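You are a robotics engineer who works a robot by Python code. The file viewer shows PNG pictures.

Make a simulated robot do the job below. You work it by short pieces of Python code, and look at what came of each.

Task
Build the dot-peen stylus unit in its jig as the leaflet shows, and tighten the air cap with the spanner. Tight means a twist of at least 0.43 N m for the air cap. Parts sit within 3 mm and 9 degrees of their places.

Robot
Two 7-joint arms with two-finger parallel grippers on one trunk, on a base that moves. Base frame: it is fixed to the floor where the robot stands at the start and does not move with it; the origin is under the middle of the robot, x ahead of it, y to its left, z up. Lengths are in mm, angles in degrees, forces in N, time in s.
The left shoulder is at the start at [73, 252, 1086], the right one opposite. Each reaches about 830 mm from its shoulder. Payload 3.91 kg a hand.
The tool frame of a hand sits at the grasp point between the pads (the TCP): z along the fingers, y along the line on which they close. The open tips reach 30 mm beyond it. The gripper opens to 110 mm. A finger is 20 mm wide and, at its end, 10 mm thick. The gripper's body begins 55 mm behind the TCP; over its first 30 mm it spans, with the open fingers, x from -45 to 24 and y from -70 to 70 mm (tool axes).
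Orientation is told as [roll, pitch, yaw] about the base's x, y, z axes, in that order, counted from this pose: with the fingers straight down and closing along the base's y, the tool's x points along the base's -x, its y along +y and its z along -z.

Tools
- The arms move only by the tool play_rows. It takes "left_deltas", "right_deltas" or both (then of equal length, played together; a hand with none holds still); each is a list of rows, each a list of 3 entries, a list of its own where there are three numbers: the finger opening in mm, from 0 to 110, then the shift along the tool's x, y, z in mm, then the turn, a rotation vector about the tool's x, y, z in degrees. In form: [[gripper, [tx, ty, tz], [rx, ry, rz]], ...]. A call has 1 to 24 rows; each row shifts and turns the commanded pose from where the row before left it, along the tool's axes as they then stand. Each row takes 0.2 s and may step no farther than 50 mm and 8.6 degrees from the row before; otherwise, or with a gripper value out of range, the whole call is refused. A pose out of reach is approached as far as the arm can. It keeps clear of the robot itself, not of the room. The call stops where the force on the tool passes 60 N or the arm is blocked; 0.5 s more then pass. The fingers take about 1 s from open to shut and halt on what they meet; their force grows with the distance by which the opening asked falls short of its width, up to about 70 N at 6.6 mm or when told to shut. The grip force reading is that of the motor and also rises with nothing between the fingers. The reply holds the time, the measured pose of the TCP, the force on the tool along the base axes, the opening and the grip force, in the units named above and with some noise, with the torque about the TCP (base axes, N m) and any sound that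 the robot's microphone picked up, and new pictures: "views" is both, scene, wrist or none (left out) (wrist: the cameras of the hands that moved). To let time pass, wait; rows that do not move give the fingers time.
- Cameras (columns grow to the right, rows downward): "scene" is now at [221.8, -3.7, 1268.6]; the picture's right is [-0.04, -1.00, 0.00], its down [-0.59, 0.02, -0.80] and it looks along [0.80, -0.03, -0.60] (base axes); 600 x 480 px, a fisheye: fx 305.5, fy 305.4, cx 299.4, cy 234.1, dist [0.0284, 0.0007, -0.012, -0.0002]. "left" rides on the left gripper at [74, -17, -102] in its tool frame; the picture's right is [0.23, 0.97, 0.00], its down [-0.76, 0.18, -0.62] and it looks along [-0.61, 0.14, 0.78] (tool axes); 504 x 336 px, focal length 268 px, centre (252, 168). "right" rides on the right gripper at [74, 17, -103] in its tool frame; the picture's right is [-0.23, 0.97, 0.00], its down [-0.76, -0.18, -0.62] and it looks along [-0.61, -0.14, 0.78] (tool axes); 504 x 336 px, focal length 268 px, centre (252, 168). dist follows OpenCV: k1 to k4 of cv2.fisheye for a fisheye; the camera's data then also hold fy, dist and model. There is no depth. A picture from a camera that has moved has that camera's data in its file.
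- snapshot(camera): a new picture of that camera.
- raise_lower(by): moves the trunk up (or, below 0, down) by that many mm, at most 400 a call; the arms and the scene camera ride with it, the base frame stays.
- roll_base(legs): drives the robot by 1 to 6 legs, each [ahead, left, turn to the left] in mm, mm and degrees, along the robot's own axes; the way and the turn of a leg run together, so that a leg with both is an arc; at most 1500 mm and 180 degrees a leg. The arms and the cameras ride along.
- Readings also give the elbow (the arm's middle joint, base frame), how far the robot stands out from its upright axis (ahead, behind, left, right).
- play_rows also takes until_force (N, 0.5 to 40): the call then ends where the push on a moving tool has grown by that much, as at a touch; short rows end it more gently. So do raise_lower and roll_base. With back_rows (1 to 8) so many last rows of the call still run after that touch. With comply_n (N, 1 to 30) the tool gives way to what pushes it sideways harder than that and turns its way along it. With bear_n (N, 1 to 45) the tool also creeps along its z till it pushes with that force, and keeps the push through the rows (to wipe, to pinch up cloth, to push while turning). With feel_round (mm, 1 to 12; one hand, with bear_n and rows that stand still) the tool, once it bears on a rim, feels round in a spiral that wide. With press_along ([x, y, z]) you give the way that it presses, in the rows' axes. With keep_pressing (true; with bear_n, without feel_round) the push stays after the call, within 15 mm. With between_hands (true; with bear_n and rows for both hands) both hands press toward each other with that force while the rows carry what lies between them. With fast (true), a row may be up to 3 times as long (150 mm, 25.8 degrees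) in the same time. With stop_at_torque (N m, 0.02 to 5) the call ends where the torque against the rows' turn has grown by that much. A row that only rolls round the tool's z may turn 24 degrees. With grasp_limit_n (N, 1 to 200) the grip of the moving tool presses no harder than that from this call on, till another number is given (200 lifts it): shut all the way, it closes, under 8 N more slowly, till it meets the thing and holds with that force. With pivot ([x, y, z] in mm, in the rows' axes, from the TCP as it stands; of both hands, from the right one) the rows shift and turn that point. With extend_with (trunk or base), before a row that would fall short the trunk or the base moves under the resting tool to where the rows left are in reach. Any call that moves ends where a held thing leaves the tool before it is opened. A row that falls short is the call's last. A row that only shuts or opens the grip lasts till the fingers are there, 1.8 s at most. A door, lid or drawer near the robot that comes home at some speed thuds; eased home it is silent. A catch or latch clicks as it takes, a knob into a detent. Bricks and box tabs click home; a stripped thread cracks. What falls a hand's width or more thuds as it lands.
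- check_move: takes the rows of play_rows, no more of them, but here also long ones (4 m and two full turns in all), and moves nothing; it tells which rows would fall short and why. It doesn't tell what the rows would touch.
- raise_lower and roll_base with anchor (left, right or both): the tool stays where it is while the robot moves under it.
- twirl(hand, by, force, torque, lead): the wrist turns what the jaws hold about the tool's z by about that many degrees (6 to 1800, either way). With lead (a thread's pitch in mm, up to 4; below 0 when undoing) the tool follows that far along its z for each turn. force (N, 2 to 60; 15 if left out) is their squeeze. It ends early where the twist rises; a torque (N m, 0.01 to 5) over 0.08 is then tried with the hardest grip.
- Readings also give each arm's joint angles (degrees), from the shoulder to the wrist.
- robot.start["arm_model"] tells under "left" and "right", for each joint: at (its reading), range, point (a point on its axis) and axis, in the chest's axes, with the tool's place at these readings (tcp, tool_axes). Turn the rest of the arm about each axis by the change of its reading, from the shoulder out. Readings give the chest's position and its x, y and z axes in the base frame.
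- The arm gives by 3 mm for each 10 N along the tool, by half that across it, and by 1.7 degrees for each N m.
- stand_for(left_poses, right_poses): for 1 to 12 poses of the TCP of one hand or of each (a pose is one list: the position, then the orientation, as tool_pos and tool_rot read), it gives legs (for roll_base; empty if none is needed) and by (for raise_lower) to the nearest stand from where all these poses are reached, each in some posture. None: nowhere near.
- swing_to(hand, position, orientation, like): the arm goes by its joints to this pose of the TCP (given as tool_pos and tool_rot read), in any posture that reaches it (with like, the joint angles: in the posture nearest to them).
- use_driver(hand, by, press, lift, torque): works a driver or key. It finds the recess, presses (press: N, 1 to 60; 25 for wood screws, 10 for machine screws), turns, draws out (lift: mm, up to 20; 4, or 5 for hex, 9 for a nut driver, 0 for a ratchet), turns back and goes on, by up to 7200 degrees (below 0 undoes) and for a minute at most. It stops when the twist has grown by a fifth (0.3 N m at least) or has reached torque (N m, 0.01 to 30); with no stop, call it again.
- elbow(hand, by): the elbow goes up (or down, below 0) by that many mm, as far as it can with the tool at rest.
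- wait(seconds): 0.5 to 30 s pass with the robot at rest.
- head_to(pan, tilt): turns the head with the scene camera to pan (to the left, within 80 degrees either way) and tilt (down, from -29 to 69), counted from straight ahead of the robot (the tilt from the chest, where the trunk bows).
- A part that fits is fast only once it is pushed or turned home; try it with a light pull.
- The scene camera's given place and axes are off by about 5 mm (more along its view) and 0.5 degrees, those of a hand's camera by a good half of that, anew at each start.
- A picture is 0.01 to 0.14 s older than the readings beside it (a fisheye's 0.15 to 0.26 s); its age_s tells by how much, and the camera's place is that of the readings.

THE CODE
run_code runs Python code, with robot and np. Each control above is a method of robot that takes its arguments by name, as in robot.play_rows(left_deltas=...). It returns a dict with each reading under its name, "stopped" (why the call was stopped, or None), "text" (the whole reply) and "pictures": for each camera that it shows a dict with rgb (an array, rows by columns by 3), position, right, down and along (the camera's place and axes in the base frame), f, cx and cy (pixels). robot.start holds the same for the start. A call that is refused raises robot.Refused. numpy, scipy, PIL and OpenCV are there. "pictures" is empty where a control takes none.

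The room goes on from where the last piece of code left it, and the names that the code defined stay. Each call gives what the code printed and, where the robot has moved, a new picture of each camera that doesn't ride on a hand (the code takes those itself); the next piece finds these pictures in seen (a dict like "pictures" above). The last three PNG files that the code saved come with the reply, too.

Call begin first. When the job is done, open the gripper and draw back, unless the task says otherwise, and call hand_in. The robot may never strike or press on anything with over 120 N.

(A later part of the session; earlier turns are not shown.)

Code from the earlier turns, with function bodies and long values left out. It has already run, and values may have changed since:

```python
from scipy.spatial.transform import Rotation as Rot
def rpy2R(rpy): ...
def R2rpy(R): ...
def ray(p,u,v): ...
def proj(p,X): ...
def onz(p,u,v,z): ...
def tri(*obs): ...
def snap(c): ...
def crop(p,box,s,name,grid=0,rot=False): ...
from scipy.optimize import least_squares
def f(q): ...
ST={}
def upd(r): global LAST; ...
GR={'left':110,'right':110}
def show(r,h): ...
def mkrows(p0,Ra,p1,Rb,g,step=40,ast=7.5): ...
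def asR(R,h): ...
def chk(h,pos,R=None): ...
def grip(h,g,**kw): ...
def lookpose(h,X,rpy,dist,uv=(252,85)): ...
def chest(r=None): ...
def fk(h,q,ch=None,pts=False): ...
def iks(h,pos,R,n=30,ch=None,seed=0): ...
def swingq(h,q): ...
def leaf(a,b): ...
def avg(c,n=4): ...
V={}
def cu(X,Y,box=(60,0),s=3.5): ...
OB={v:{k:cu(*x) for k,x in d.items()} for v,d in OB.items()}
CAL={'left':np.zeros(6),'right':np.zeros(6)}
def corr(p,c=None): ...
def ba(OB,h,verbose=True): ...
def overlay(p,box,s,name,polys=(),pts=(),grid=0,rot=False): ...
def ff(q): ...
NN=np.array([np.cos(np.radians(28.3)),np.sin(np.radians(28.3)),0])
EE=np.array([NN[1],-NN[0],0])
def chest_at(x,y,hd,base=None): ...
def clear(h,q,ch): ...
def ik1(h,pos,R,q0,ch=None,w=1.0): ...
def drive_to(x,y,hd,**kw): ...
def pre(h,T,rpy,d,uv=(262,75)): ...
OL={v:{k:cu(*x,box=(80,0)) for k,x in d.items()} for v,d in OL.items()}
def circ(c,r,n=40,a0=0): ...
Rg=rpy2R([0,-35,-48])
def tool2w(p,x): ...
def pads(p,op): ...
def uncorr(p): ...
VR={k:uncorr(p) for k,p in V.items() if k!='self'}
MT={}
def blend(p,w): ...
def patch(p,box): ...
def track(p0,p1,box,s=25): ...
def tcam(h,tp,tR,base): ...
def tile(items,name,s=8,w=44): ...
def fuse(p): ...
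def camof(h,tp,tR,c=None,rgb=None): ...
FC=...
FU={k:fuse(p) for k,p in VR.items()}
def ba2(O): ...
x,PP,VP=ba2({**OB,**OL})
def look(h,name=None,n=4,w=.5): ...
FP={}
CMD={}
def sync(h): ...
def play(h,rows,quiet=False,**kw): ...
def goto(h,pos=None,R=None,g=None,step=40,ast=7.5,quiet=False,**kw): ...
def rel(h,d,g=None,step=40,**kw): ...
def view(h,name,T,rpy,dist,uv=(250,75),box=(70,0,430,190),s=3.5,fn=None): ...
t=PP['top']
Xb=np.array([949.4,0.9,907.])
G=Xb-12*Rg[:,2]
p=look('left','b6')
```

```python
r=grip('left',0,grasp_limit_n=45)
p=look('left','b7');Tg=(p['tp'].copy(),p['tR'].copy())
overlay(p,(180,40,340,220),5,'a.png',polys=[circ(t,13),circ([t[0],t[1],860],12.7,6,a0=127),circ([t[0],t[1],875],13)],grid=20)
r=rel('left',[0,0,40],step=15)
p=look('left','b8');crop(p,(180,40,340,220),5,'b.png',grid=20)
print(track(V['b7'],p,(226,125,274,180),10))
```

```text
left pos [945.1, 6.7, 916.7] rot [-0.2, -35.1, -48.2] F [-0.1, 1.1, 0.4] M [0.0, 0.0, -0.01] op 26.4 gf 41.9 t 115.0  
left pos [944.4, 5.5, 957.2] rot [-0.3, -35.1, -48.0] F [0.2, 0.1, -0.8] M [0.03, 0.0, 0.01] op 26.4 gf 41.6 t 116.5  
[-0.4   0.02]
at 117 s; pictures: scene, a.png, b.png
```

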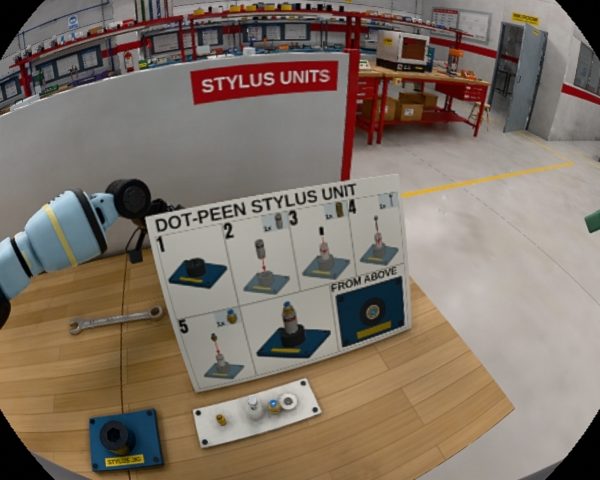

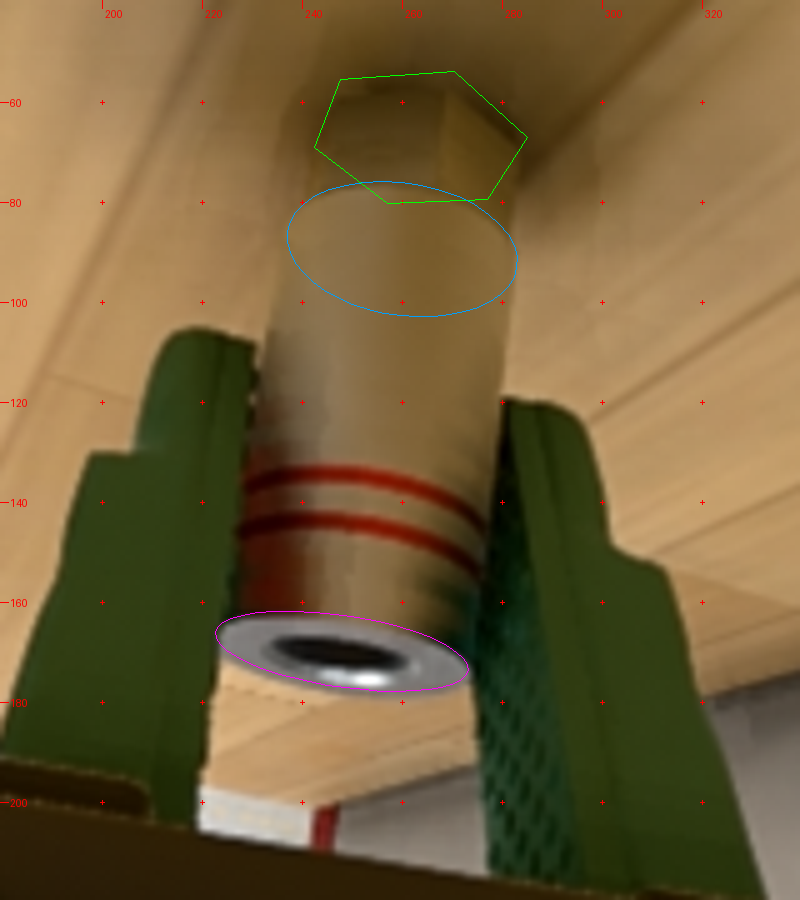

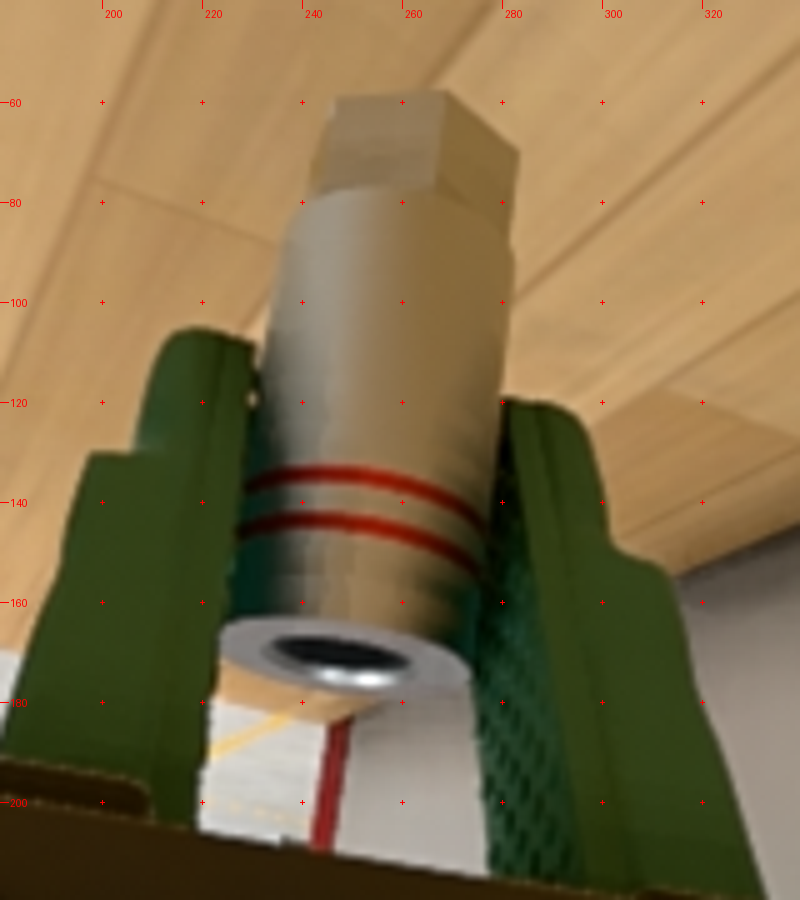

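```python
pg=camof('left',*Tg,rgb=V['b8']['rgb'])
tc=onz(pg,248.2,170.3,922.3);print(tc)
def ff(x):
    c=np.array([x[3],x[4],x[2]]);res=[(c[:2]-t[:2])/.5]
    for k,uv in zip((1,0,-1),[(246.7,59.2),(269,57.6),(283.3,69.8)]):
        a=np.radians(x[1]+60*k);res.append((proj(pg,c+x[0]*np.array([np.cos(a),np.sin(a),0]))-uv)/.3)
    return np.concatenate(res)
s=least_squares(ff,[12,127,860,*t[:2]]);print(s.x,s.fun)
HB=dict(bot=Tg[1].T@(np.array([s.x[3],s.x[4],s.x[2]])-Tg[0]),ax=Tg[1].T@[0,0,1.],dyaw=s.x[1]-R2rpy(Tg[1])[2],R=Tg[1],r=s.x[0]);print(HB)
r=goto('left',[900,70,1000]);r=goto('left',[790,190,1030]);r=goto('left',[680,200,1050])
# stands
JC=np.array([546.9,25.5,902.])
for (n0,e0,hd) in [(100,234,28.3),(50,234,28.3),(80,300,28.3),(50,300,28.3),(30,300,28.3)]:
    b=NN*n0+EE*e0;ch=chest_at(b[0],b[1],hd);print(n0,e0,hd,b)
    for h,X,rpy in [('left',JC+[0,0,50],[0,-35,-25]),('left',JC+[0,0,50],[0,-35,35]),('right',JC+[0,0,70],[0,0,30]),('right',JC+[0,0,70],[0,0,90]),('right',[631,-127,900],[0,0,28]),('right',[670,-203,900],[0,0,118]),('left',JC+[0,0,70],[0,0,0]),('left',[765,180,885],[0,0,28])]:
        q,er=ik1(h,np.array(X,float),rpy,np.array([95,50,-70,90,80,-80,0.]),ch);print('  ',h,rpy,q.round(),round(er,1),round(clear(h,q,ch)))
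```

```text
[948.99   1.52 922.3 ]
[ 12.32 128.02 862.2  948.99   0.88] [-0.35 -0.41  0.47 -0.15 -0.63 -0.18  0.37  0.37]
{'bot': array([26.65, -0.33, 49.42]), 'ax': array([-0.57, -0.  , -0.82]), 'dyaw': np.float64(176.16519613578598), 'R': array([[-0.55,  0.75,  0.38],
       [ 0.61,  0.67, -0.43],
       [-0.57, -0.  , -0.82]]), 'r': np.float64(12.322367883155307)}
left pos [899.8, 70.6, 999.9] rot [-0.4, -35.1, -48.0] F [1.0, -0.5, -1.1] M [0.02, 0.04, 0.03] op 26.4 gf 41.7 t 118.1  
left pos [790.6, 190.4, 1028.4] rot [-0.4, -35.1, -48.1] F [0.0, -0.4, -0.7] M [0.02, 0.0, 0.03] op 26.4 gf 41.4 t 119.5  
left pos [678.3, 202.3, 1048.2] rot [-0.4, -35.1, -48.1] F [-1.3, 0.6, -1.6] M [-0.01, -0.02, 0.01] op 26.4 gf 41.7 t 120.5  
100 234 28.3 [ 198.98 -158.62    0.  ]
   left [0, -35, -25] [ 96.  30. -87. 130.  49. -71.  49.] 0.0 133
   left [0, -35, 35] [ 119.    6. -108.  123.   57.  -93.  127.] 0.0 133
   right [0, 0, 30] [118.  15. -98. 109.  93. -82.  92.] 0.0 132
   right [0, 0, 90] [118.  15. -98. 109.  93. -82.  32.] 0.0 125
   right [0, 0, 28] [105.  45. -97. 123.  78. -82.  79.] 0.0 32
   right [0, 0, 118] [100.  60. -92. 125.  77. -83. -24.] 0.0 24
   left [0, 0, 0] [118.  14. -98. 109.  93. -82.  66.] 0.0 139
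   left [0, 0, 28] [102. -15. -81.  11.  76. -81.  25.] 5.5 127
50 234 28.3 [ 154.96 -182.33    0.  ]
   left [0, -35, -25] [ 94.  30. -83. 121.  54. -68.  39.] 0.0 133
   left [0, -35, 35] [ 116.   10. -105.  116.   55.  -91.  117.] 0.0 133
   right [0, 0, 30] [117.  14. -97.  99.  93. -83.  83.] 0.0 132
   right [0, 0, 90] [117.  14. -97.  99.  93. -83.  23.] 0.0 125
   right [0, 0, 28] [105.  42. -96. 112.  81. -82.  71.] 0.0 32
   right [0, 0, 118] [102.  55. -92. 114.  80. -83. -30.] 0.0 24
   left [0, 0, 0] [117.  13. -97.  98.  93. -83.  57.] 0.0 139
   left [0, 0, 28] [103. -13. -86.  11.  82. -74.  24.] 39.7 123
80 300 28.3 [ 212.66 -226.22    0.  ]
   left [0, -35, -25] [ 91.  43. -80. 132.  54. -68.  37.] 0.0 133
   left [0, -35, 35] [ 117.   20. -107.  130.   52.  -92.  120.] 0.0 133
   right [0, 0, 30] [117.   3. -97.  95.  94. -83.  89.] 0.0 132
   right [0, 0, 90] [117.   3. -97.  95.  94. -83.  29.] 0.0 125
   right [0, 0, 28] [107.  33. -99. 115.  81. -81.  83.] 0.0 32
   right [0, 0, 118] [104.  48. -96. 120.  79. -82. -16.] 0.0 24
   left [0, 0, 0] [118.  25. -98. 113.  92. -83.  59.] 0.0 139
   left [0, 0, 28] [103.  -9. -85.  11.  82. -81.  19.] 5.3 127
50 300 28.3 [ 186.25 -240.44    0.  ]
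   left [0, -35, -25] [ 91.  42. -79. 126.  57. -66.  32.] 0.0 133
   left [0, -35, 35] [ 115.   22. -105.  125.   51.  -91.  114.] 0.0 133
   right [0, 0, 30] [116.   3. -96.  88.  94. -84.  84.] 0.0 132
   right [0, 0, 90] [116.   3. -96.  88.  94. -84.  24.] 0.0 125
   right [0, 0, 28] [107.  31. -98. 108.  82. -81.  78.] 0.0 32
   right [0, 0, 118] [105.  45. -96. 113.  80. -82. -21.] 0.0 24
   left [0, 0, 0] [117.  24. -98. 107.  92. -83.  54.] 0.0 139
   left [0, 0, 28] [103.  -8. -81.  11.  77. -77.  19.] 26.4 121
30 300 28.3 [ 168.64 -249.92    0.  ]
   left [0, -35, -25] [ 91.  41. -78. 122.  59. -65.  28.] 0.0 133
   left [0, -35, 35] [ 113.   23. -103.  121.   50.  -90.  110.] 0.0 133
   right [0, 0, 30] [116.   2. -96.  84.  94. -84.  80.] 0.0 132
   right [0, 0, 90] [116.   2. -96.  84.  94. -85.  20.] 0.0 125
   right [0, 0, 28] [107.  30. -97. 104.  82. -81.  75.] 0.0 32
   right [0, 0, 118] [105.  44. -95. 109.  81. -82. -24.] 0.0 24
   left [0, 0, 0] [117.  23. -97. 102.  93. -84.  50.] 0.0 139
   left [0, 0, 28] [103.  -8. -78.  11.  74. -75.  18.] 40.5 118
at 120 s; pictures: scene
```

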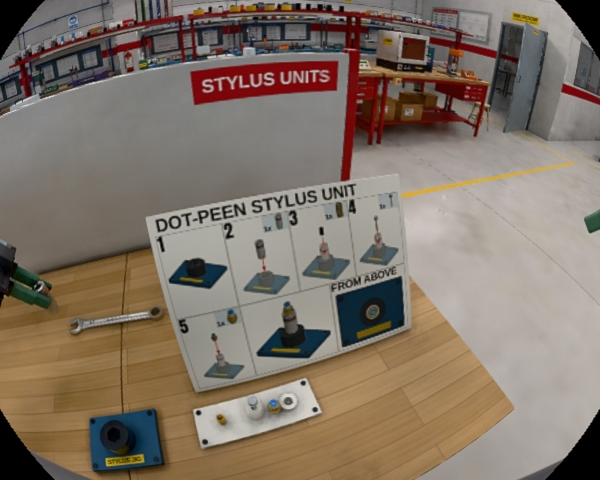

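```python
r=goto('left',[680,150,1080])
r=goto('right',[700,-620,1231])
r=drive_to(199,-159,28.3)
sync('left');sync('right');show(LAST,'left');show(LAST,'right');print(LAST['left_joint angles'],LAST['right_joint angles'])
r=upd(robot.head_to(pan=0,tilt=48))
```

```text
left pos [677.1, 152.2, 1079.9] rot [-0.3, -35.0, -48.1] F [0.4, -0.6, -2.3] M [0.01, -0.01, -0.03] op 26.4 gf 42.5 t 121.3  
right pos [700.5, -620.2, 1232.5] rot [0.3, -34.9, 27.5] F [0.5, -0.4, 0.3] M [0.02, -0.01, 0.0] op 39.5 gf 0.0 t 122.1  
[202.9, -158.6, 28.3] None [232.9, -142.7, 1181.7]
left pos [381.2, 374.7, 1080.5] rot [-0.3, -35.0, -27.4] F [-0.3, 0.0, -2.1] M [0.0, -0.01, 0.03] op 26.4 gf 41.6 t 126.3  
right pos [674.1, -341.8, 1231.7] rot [0.4, -34.8, 48.0] F [0.1, -0.5, 1.8] M [0.0, 0.0, -0.01] op 39.5 gf 0.0 t 126.3  
[104.0, 93.2, -70.4, 119.2, 113.5, -68.8, -31.1] [86.0, 99.8, -18.1, 130.4, 113.8, -86.8, 20.3]
at 127 s; pictures: scene
```

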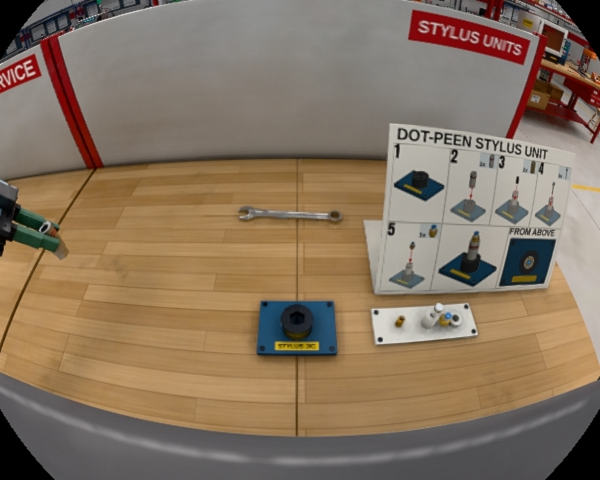

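```python
def Rz(a): return Rot.from_euler('z',a,degrees=True).as_matrix()
Ri=Rz(28.7-128+120)@HB['R'];print(R2rpy(Ri))
def tcp_for(X,R,off): return np.array(X,float)-R@off
r=goto('left',tcp_for(JC+[0,0,90],Ri,HB['bot']),Ri)
r=goto('left',tcp_for(JC+[0,0,28],Ri,HB['bot']),Ri,step=20);print(r['left_joint angles'])
p=look('left','i1')
bot=tool2w(p,HB['bot']);print(bot)
overlay(p,(170,0,350,130),6,'a.png',polys=[circ(JC,13.7,6,28.7),circ(JC,26),circ(bot,12.3,6,28.7)],grid=20)
crop(p['rgb']*1.6,(170,0,350,130),6,'b.png',grid=20)
```

```text
[ -0.26 -35.08 -27.44]
left pos [540.0, 27.6, 1045.6] rot [-0.3, -35.1, -27.3] F [-0.4, -0.4, -1.4] M [0.02, 0.02, -0.02] op 26.4 gf 42.0 t 129.8  
left pos [541.7, 29.5, 984.4] rot [-0.2, -35.1, -27.4] F [0.4, 0.0, -2.0] M [-0.01, 0.01, 0.03] op 26.4 gf 41.8 t 130.9  
[100.3, 32.3, -85.0, 132.0, 56.5, -70.2, 46.3]
[546.61  25.38 929.24]
at 131 s; pictures: scene, a.png, b.png
```

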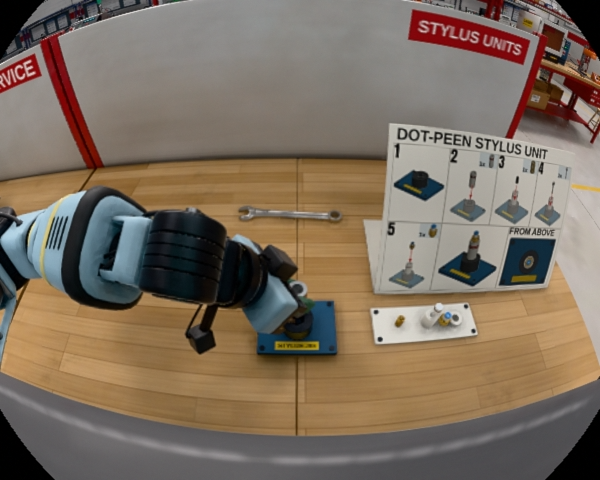

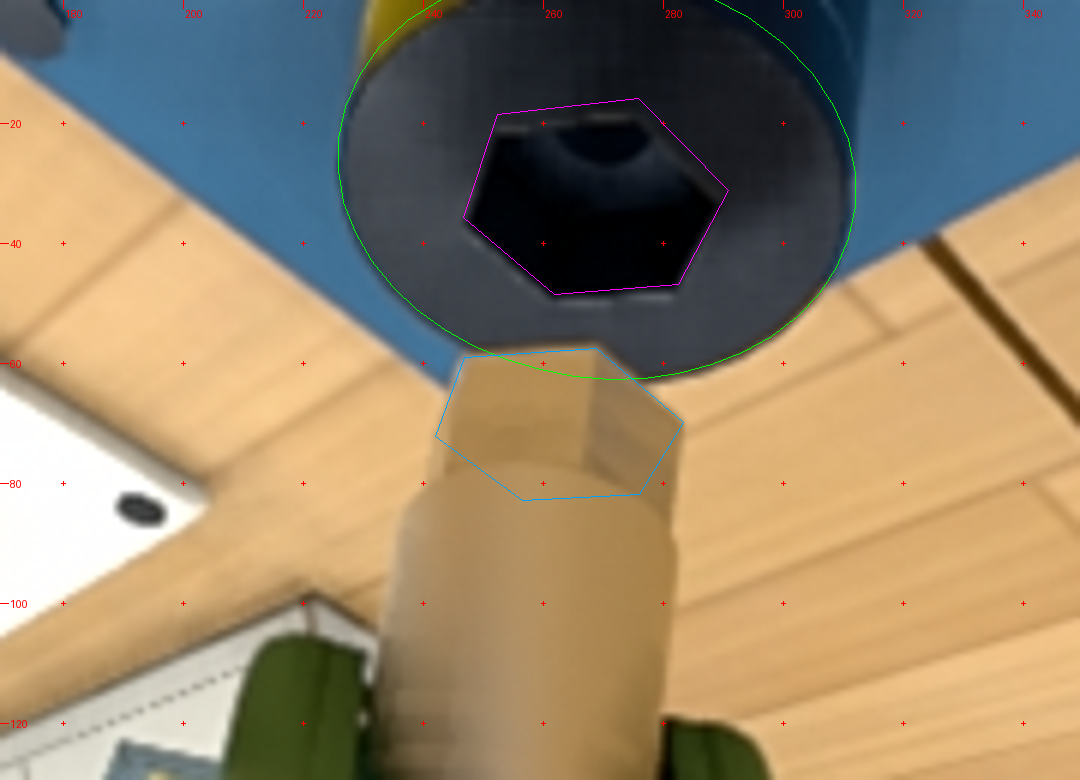

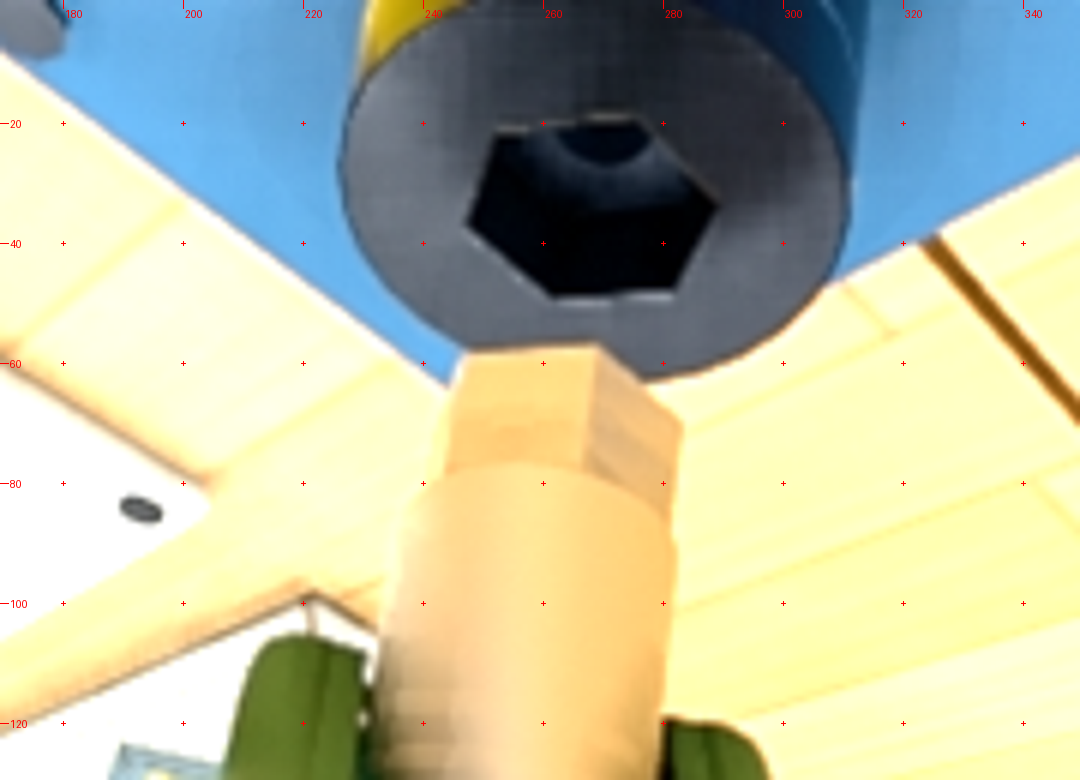

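```python
hs=[(252.2,21.3),(275.7,18.3),(289.3,33.7),(282,48.7),(261.8,49.5),(247.3,36.5)]
H=np.array([onz(p,*uv,902) for uv in hs]);c_=H.mean(0);print(c_,np.linalg.norm(H-c_,axis=1),np.degrees(np.arctan2((H-c_)[:,1],(H-c_)[:,0]))%60)
d=c_-bot;d[2]=-22
r=rel('left',d,step=8,until_force=5)
p=look('left','i2');bot=tool2w(p,HB['bot']);print(bot)
overlay(p,(200,10,330,110),8,'a.png',polys=[circ(c_,13.3,6,28.7),circ(c_,25.5),circ(bot,12.3,6,28.7)],grid=20)
crop(p['rgb']*1.4,(200,10,330,110),8,'b.png',grid=20)
```

```text
[548.22  25.   902.  ] [13.37 13.54 13.03 13.78 13.09 13.13] [30.12 27.83 27.23 27.84 28.45 25.91]
left pos [541.5, 29.2, 962.6] rot [-0.3, -35.1, -27.4] F [0.0, -0.3, -2.2] M [0.05, 0.02, -0.01] op 26.4 gf 41.8 t 132.6  
[547.98  25.45 907.22]
at 133 s; pictures: scene, a.png, b.png
```

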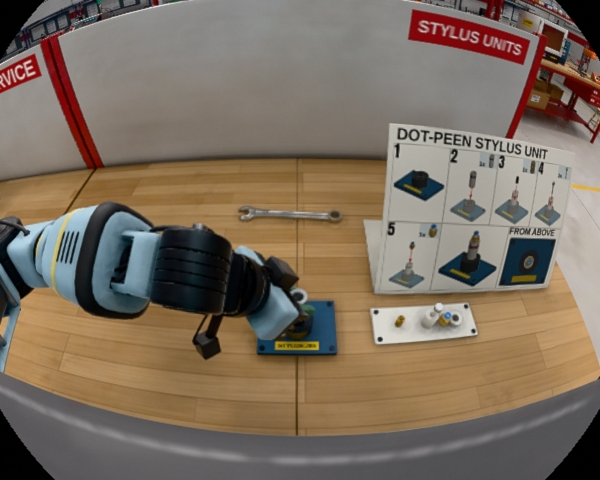

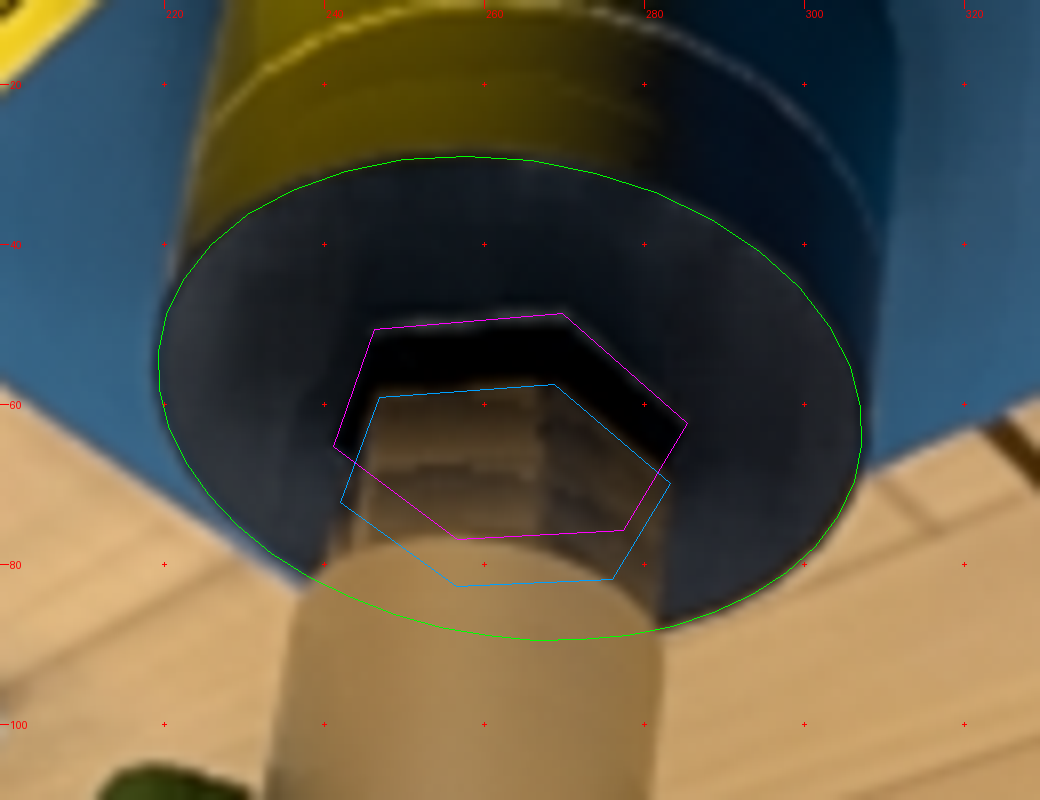

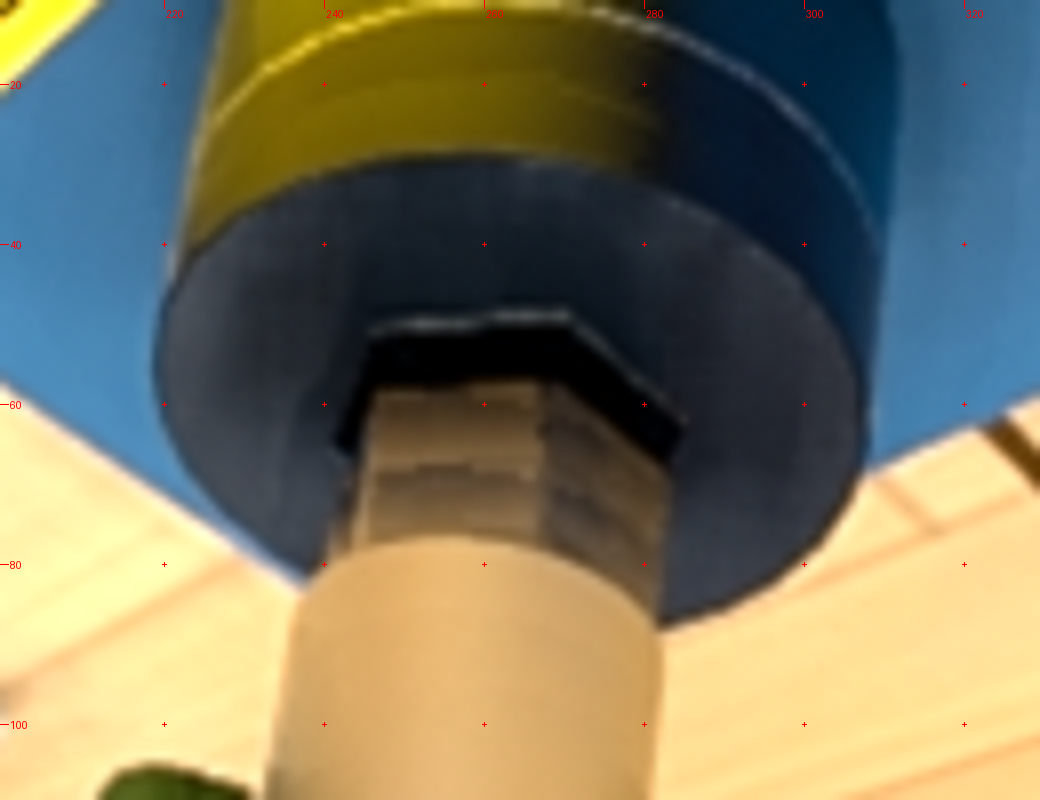

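```python
r=rel('left',[0,0,-24],step=2,until_force=6)
p=look('left','i3');bot=tool2w(p,HB['bot']);print(bot,LAST['left_wrist_force'])
crop(p['rgb']*1.3,(190,30,330,190),6,'b.png',grid=20)
```

```text
left pos [542.6, 29.9, 958.9] rot [0.0, -35.6, -27.6] F [-0.1, 0.9, 0.0] M [0.03, -0.07, -0.02] op 26.4 gf 42.0 t 134.5 STOP: stopped in row 5 (left hand): the force on the tool changed by as much as was asked; the commanded pose now lies on the row's line, as far along as the tool got
[548.41  26.21 903.87] [0.1, -0.8, -0.3]
at 135 s; pictures: scene, b.png
```

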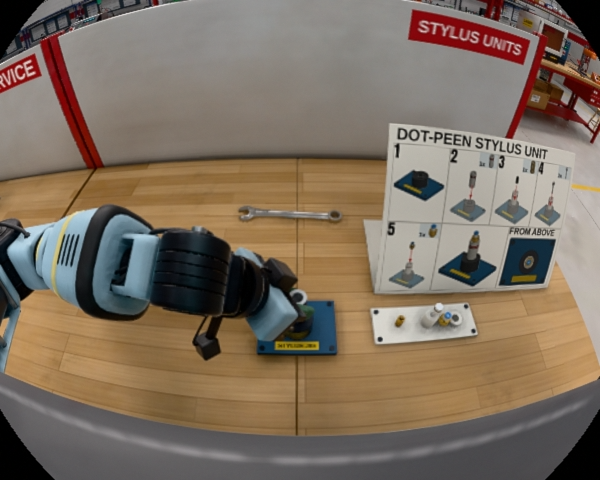

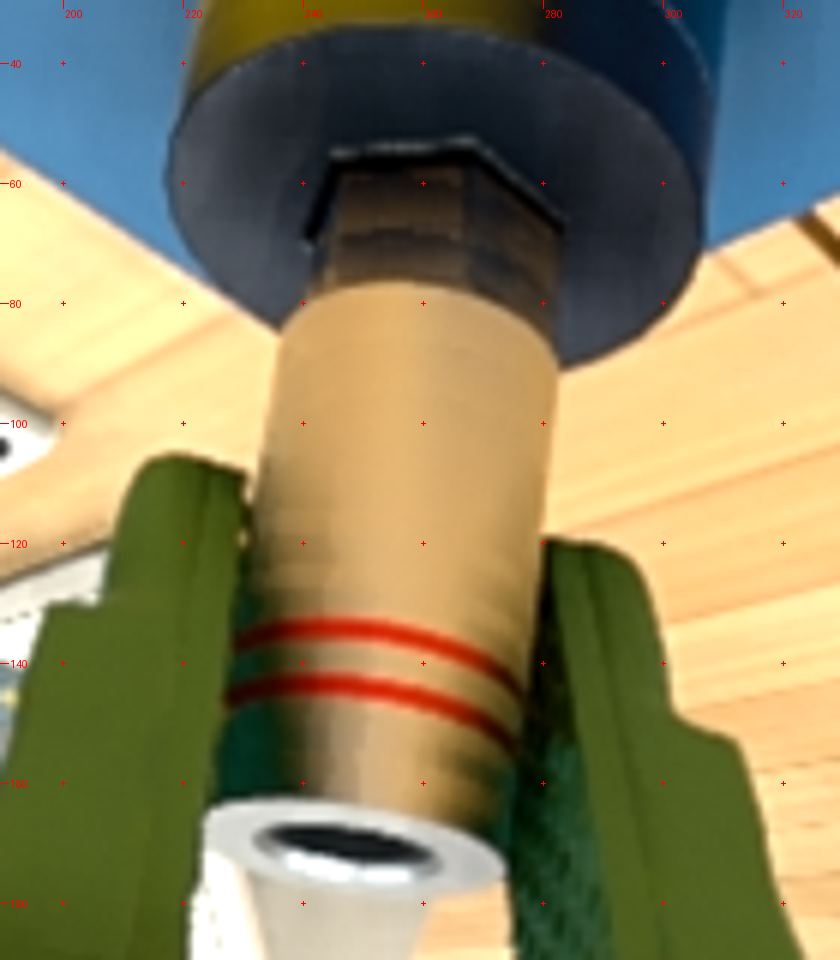

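```python
fw=Rz(-27.5)@[1,0,0];lf=Rz(-27.5)@[0,1,0]
r=rel('left',np.array([0,0,2.])-1.0*fw-0.6*lf)
r=rel('left',[0,0,-22],step=1.5,until_force=5)
p=look('left','i3');bot=tool2w(p,HB['bot']);print(bot,LAST['left_wrist_force'])
crop(p['rgb']*1.3,(190,30,330,190),6,'b.png',grid=20)
```

```text
left pos [540.4, 27.8, 960.6] rot [-0.5, -35.2, -27.3] F [1.1, 0.1, -2.0] M [0.0, 0.03, -0.01] op 26.4 gf 41.7 t 135.5  
left pos [540.5, 29.3, 958.6] rot [-0.3, -35.0, -27.3] F [-1.5, 2.5, -3.0] M [0.13, 0.1, 0.02] op 26.4 gf 41.4 t 137.0 STOP: stopped in row 5 (left hand): the force on the tool changed by as much as was asked; the commanded pose now lies on the row's line, as far along as the tool got
[545.77  25.86 902.99] [-1.8, 2.8, -2.5]
at 138 s; pictures: scene, b.png
```

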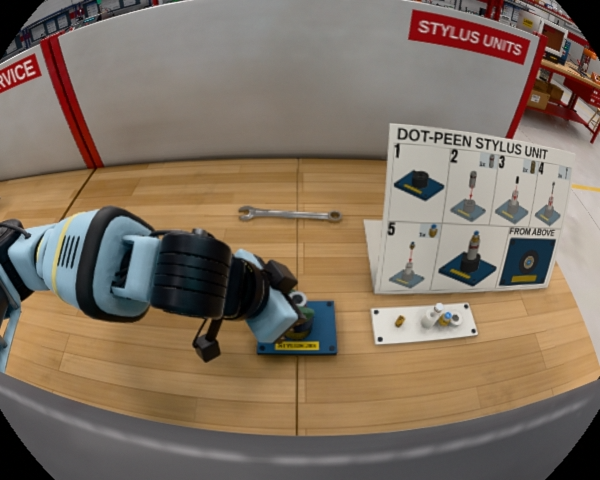

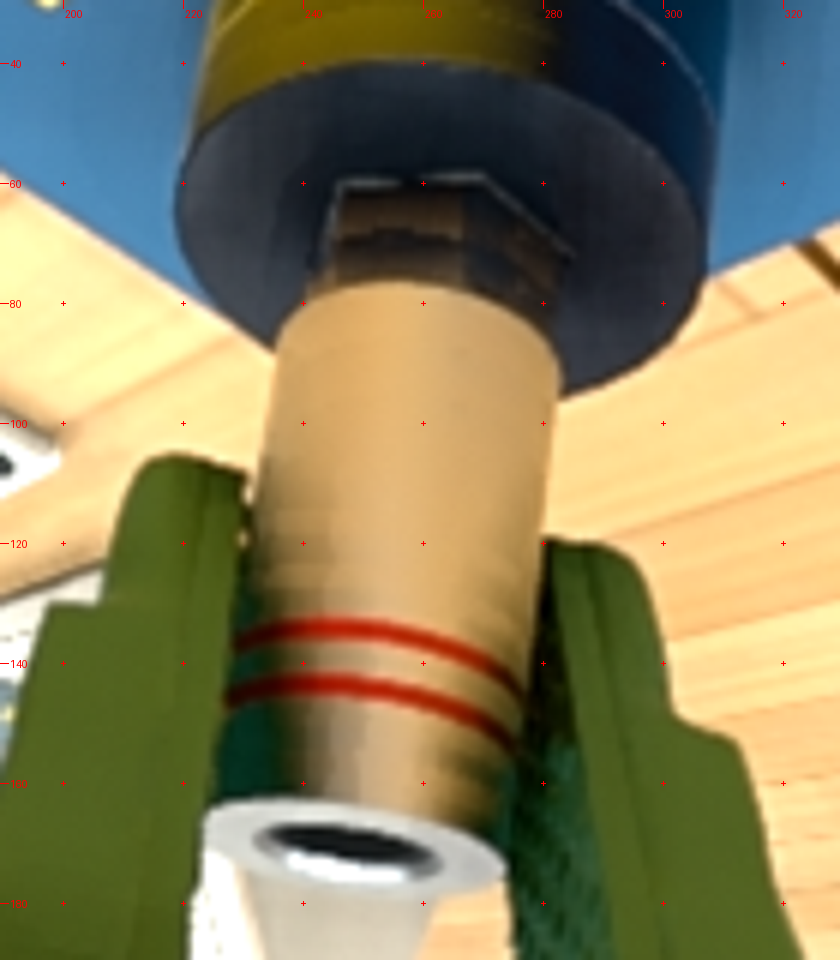

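```python
r=rel('left',[-.25,.4,0])
r=rel('left',[0,0,-20],step=1.5,until_force=8)
p=look('left','i3');bot=tool2w(p,HB['bot']);print(bot,LAST['left_wrist_force'],LAST['left_moment'])
crop(p['rgb']*1.3,(190,30,330,190),6,'b.png',grid=20)
```

```text
left pos [540.0, 29.4, 959.5] rot [-0.4, -35.1, -27.4] F [-0.6, 0.9, -0.8] M [0.02, 0.06, -0.01] op 26.4 gf 41.3 t 138.2  
left pos [539.7, 29.1, 947.9] rot [0.0, -35.1, -27.5] F [0.0, 0.1, 0.9] M [0.03, 0.02, -0.01] op 26.4 gf 41.5 t 141.0 STOP: stopped in row 12 (left hand): the force on the tool changed by as much as was asked; the commanded pose now lies on the row's line, as far along as the tool got
[545.8   26.12 892.47] [-3.0, 0.7, 0.6] [0.01, 0.1, 0.03]
at 141 s; pictures: scene, b.png
```

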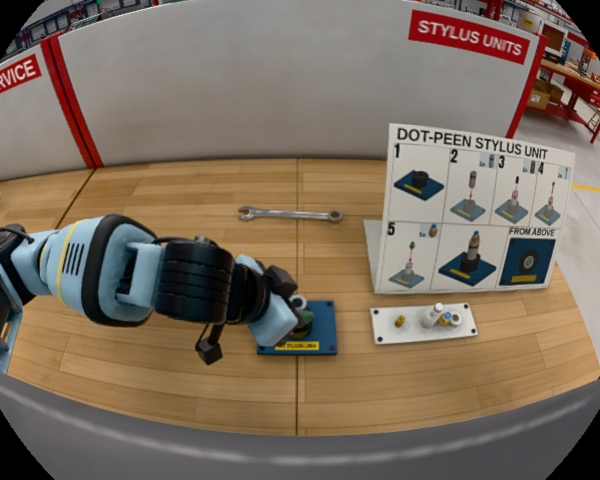

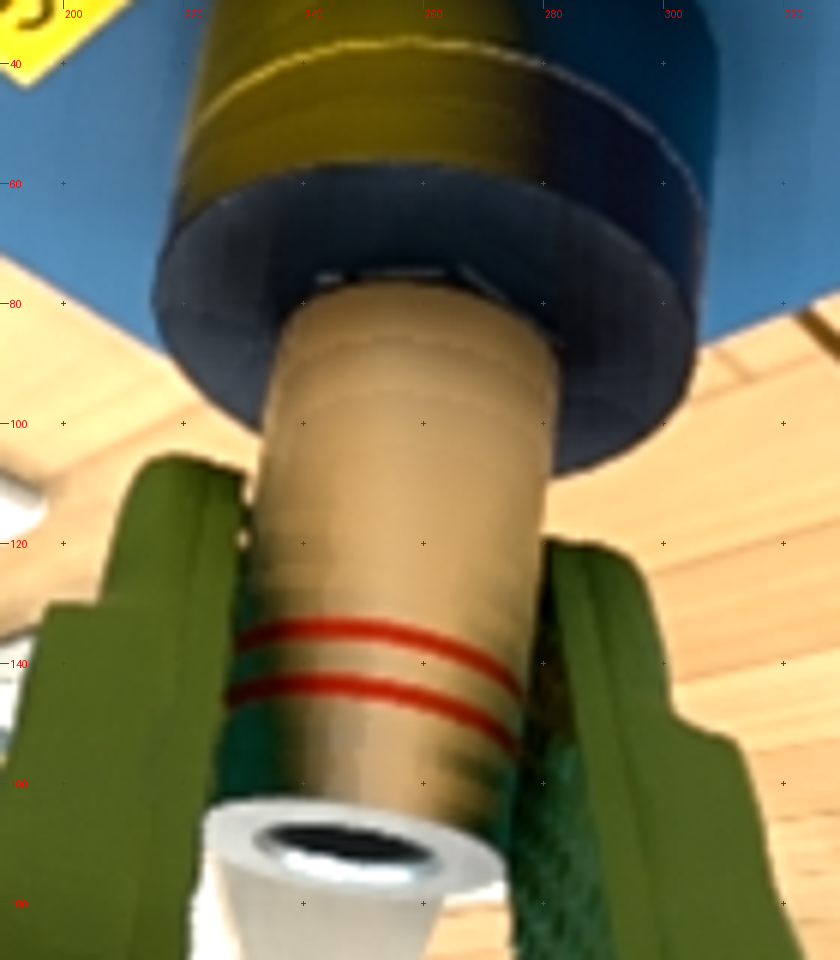

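```python
print(tri((V['j1'],*cu(591,237)),(V['j2'],*cu(621,219))))
r=rel('left',[0,0,-6],step=1,until_force=12)
print(ST['left']['p']+ST['left']['R']@HB['bot'])
r=grip('left',50)
p=look('left','i4');crop(p['rgb']*1.3,(190,30,330,190),6,'a.png',grid=20)
r=play('left',[[60,[0,0,-15],[0,0,0]]]*4)
p=look('left','i5');crop(p['rgb'],(170,0,350,180),5,'b.png',grid=20)
```

```text
(array([546.88,  25.49, 890.19]), [0.01, 0.01])
left pos [539.9, 29.1, 948.0] rot [0.0, -34.9, -27.6] F [-2.4, 0.7, 0.9] M [0.03, 0.11, 0.03] op 26.4 gf 41.7 t 143.3 STOP: stopped in row 6 (left hand): the force on the tool changed by as much as was asked; the commanded pose now lies on the row's line, as far along as the tool got
[545.43  25.83 892.22]
left pos [541.3, 29.1, 947.9] rot [0.0, -34.9, -27.6] F [-0.3, 0.3, -0.4] M [0.03, -0.01, -0.02] op 50.6 gf 0.0 t 143.9  
left pos [511.3, 44.8, 997.1] rot [0.0, -34.9, -27.5] F [0.0, -0.4, -0.1] M [-0.01, 0.0, 0.0] op 59.6 gf 0.1 t 145.6
at 146 s; pictures: scene, a.png, b.png
```

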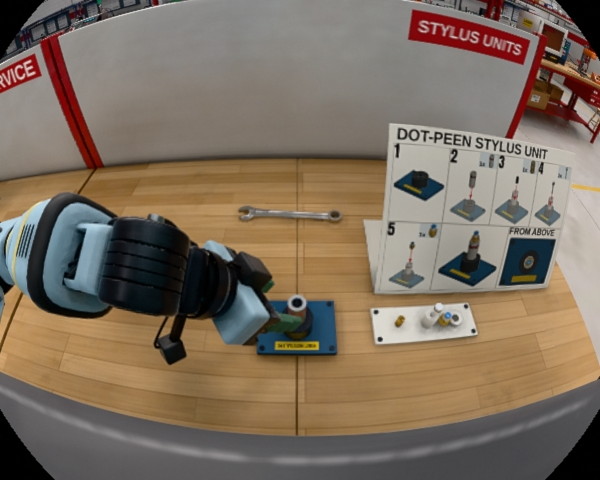

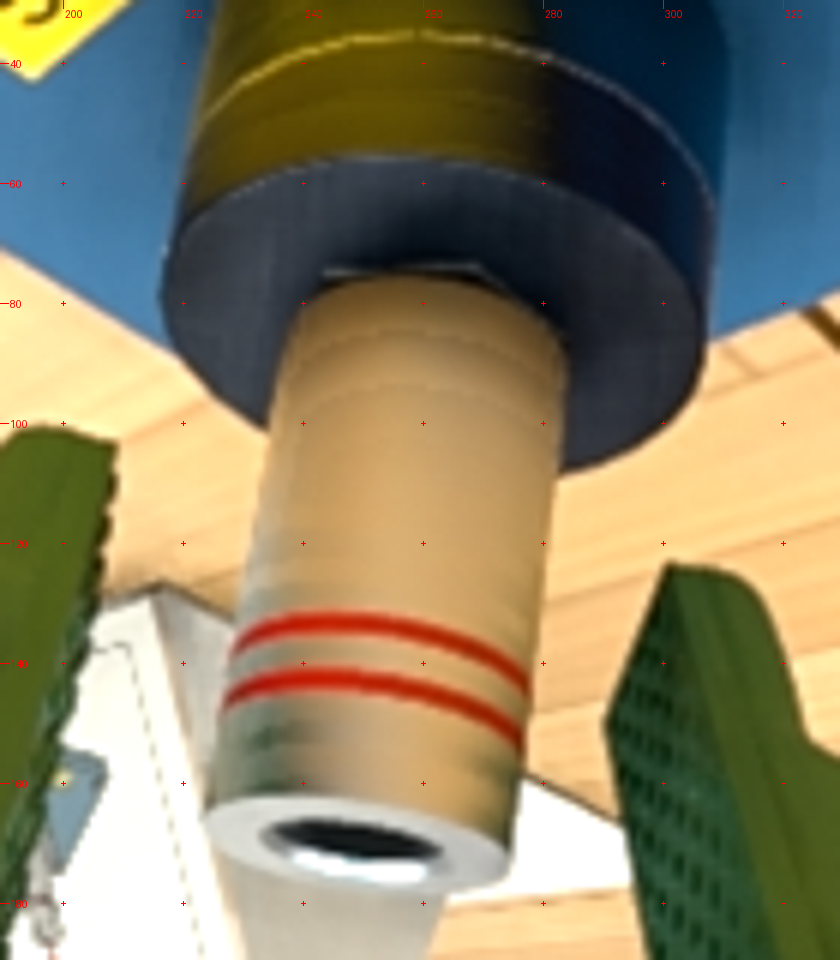

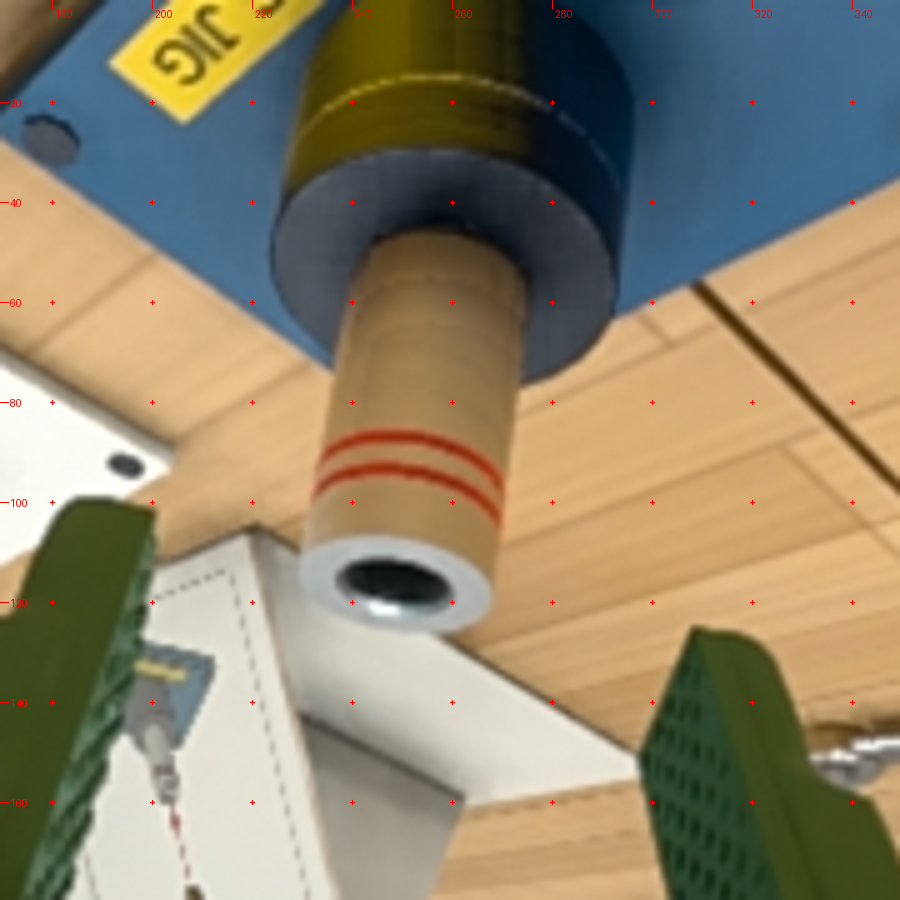

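```python
BT=np.array([546.9,25.5,952.2])
print(onz(p,249.2,116.3,952.2))
pre('left',BT,[0,-55,-62],230,uv=(255,80))
view('left','o1',BT,[0,-55,-62],230,uv=(255,80),box=(170,10,350,150),s=6,fn='a.png')
SPR=PP['spr']
r=goto('right',[600,-250,1100],[0,-30,28.7],g=40)
view('right','p1',SPR-[0,0,10],[0,-40,28.7],170,uv=(245,70),box=(180,10,320,130),s=7,fn='b.png')
view('right','p2',SPR-[0,0,10],[0,-5,28.7],190,uv=(245,70),box=(180,10,320,130),s=7,fn='c.png');
```

```text
[548.67  25.22 952.2 ]
[0, -55, -62] [ 499.43  108.2  1013.64] [ 79.  56. -61. 127. 102. -52. -32.] 0.0 232 337.3384580026403
left pos [502.2, 108.6, 1011.8] rot [-0.1, -55.2, -61.9] F [0.6, -0.1, -0.2] M [0.01, -0.03, 0.0] op 59.6 gf 0.0 t 147.7  
[92.1, 58.5, -76.7, 126.5, 107.5, -43.7, -35.6]
!! off by [ 45.  -53.8  78. ]
right pos [645.0, -303.8, 1178.0] rot [0.6, -32.7, 39.9] F [1.2, 1.0, 0.9] M [-0.02, -0.03, 0.01] op 39.5 gf 0.0 t 149.3  
!! off by [  30.78 -164.76  239.11]
right pos [644.7, -302.6, 1177.4] rot [0.6, -32.6, 40.0] F [-0.6, 0.0, 0.8] M [-0.01, -0.01, 0.01] op 39.5 gf 0.1 t 149.6  
[79.0, 92.6, -13.7, 143.8, 104.1, -88.8, 43.6]
!! off by [   7.8  -172.37  211.76]
right pos [646.7, -294.4, 1169.6] rot [1.0, -31.2, 39.2] F [-0.6, -0.4, 0.2] M [-0.02, 0.0, -0.01] op 39.5 gf 0.0 t 150.8  
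[78.7, 85.7, -13.0, 143.8, 101.6, -95.0, 47.0]
at 151 s; pictures: scene, a.png, b.png, c.png
```

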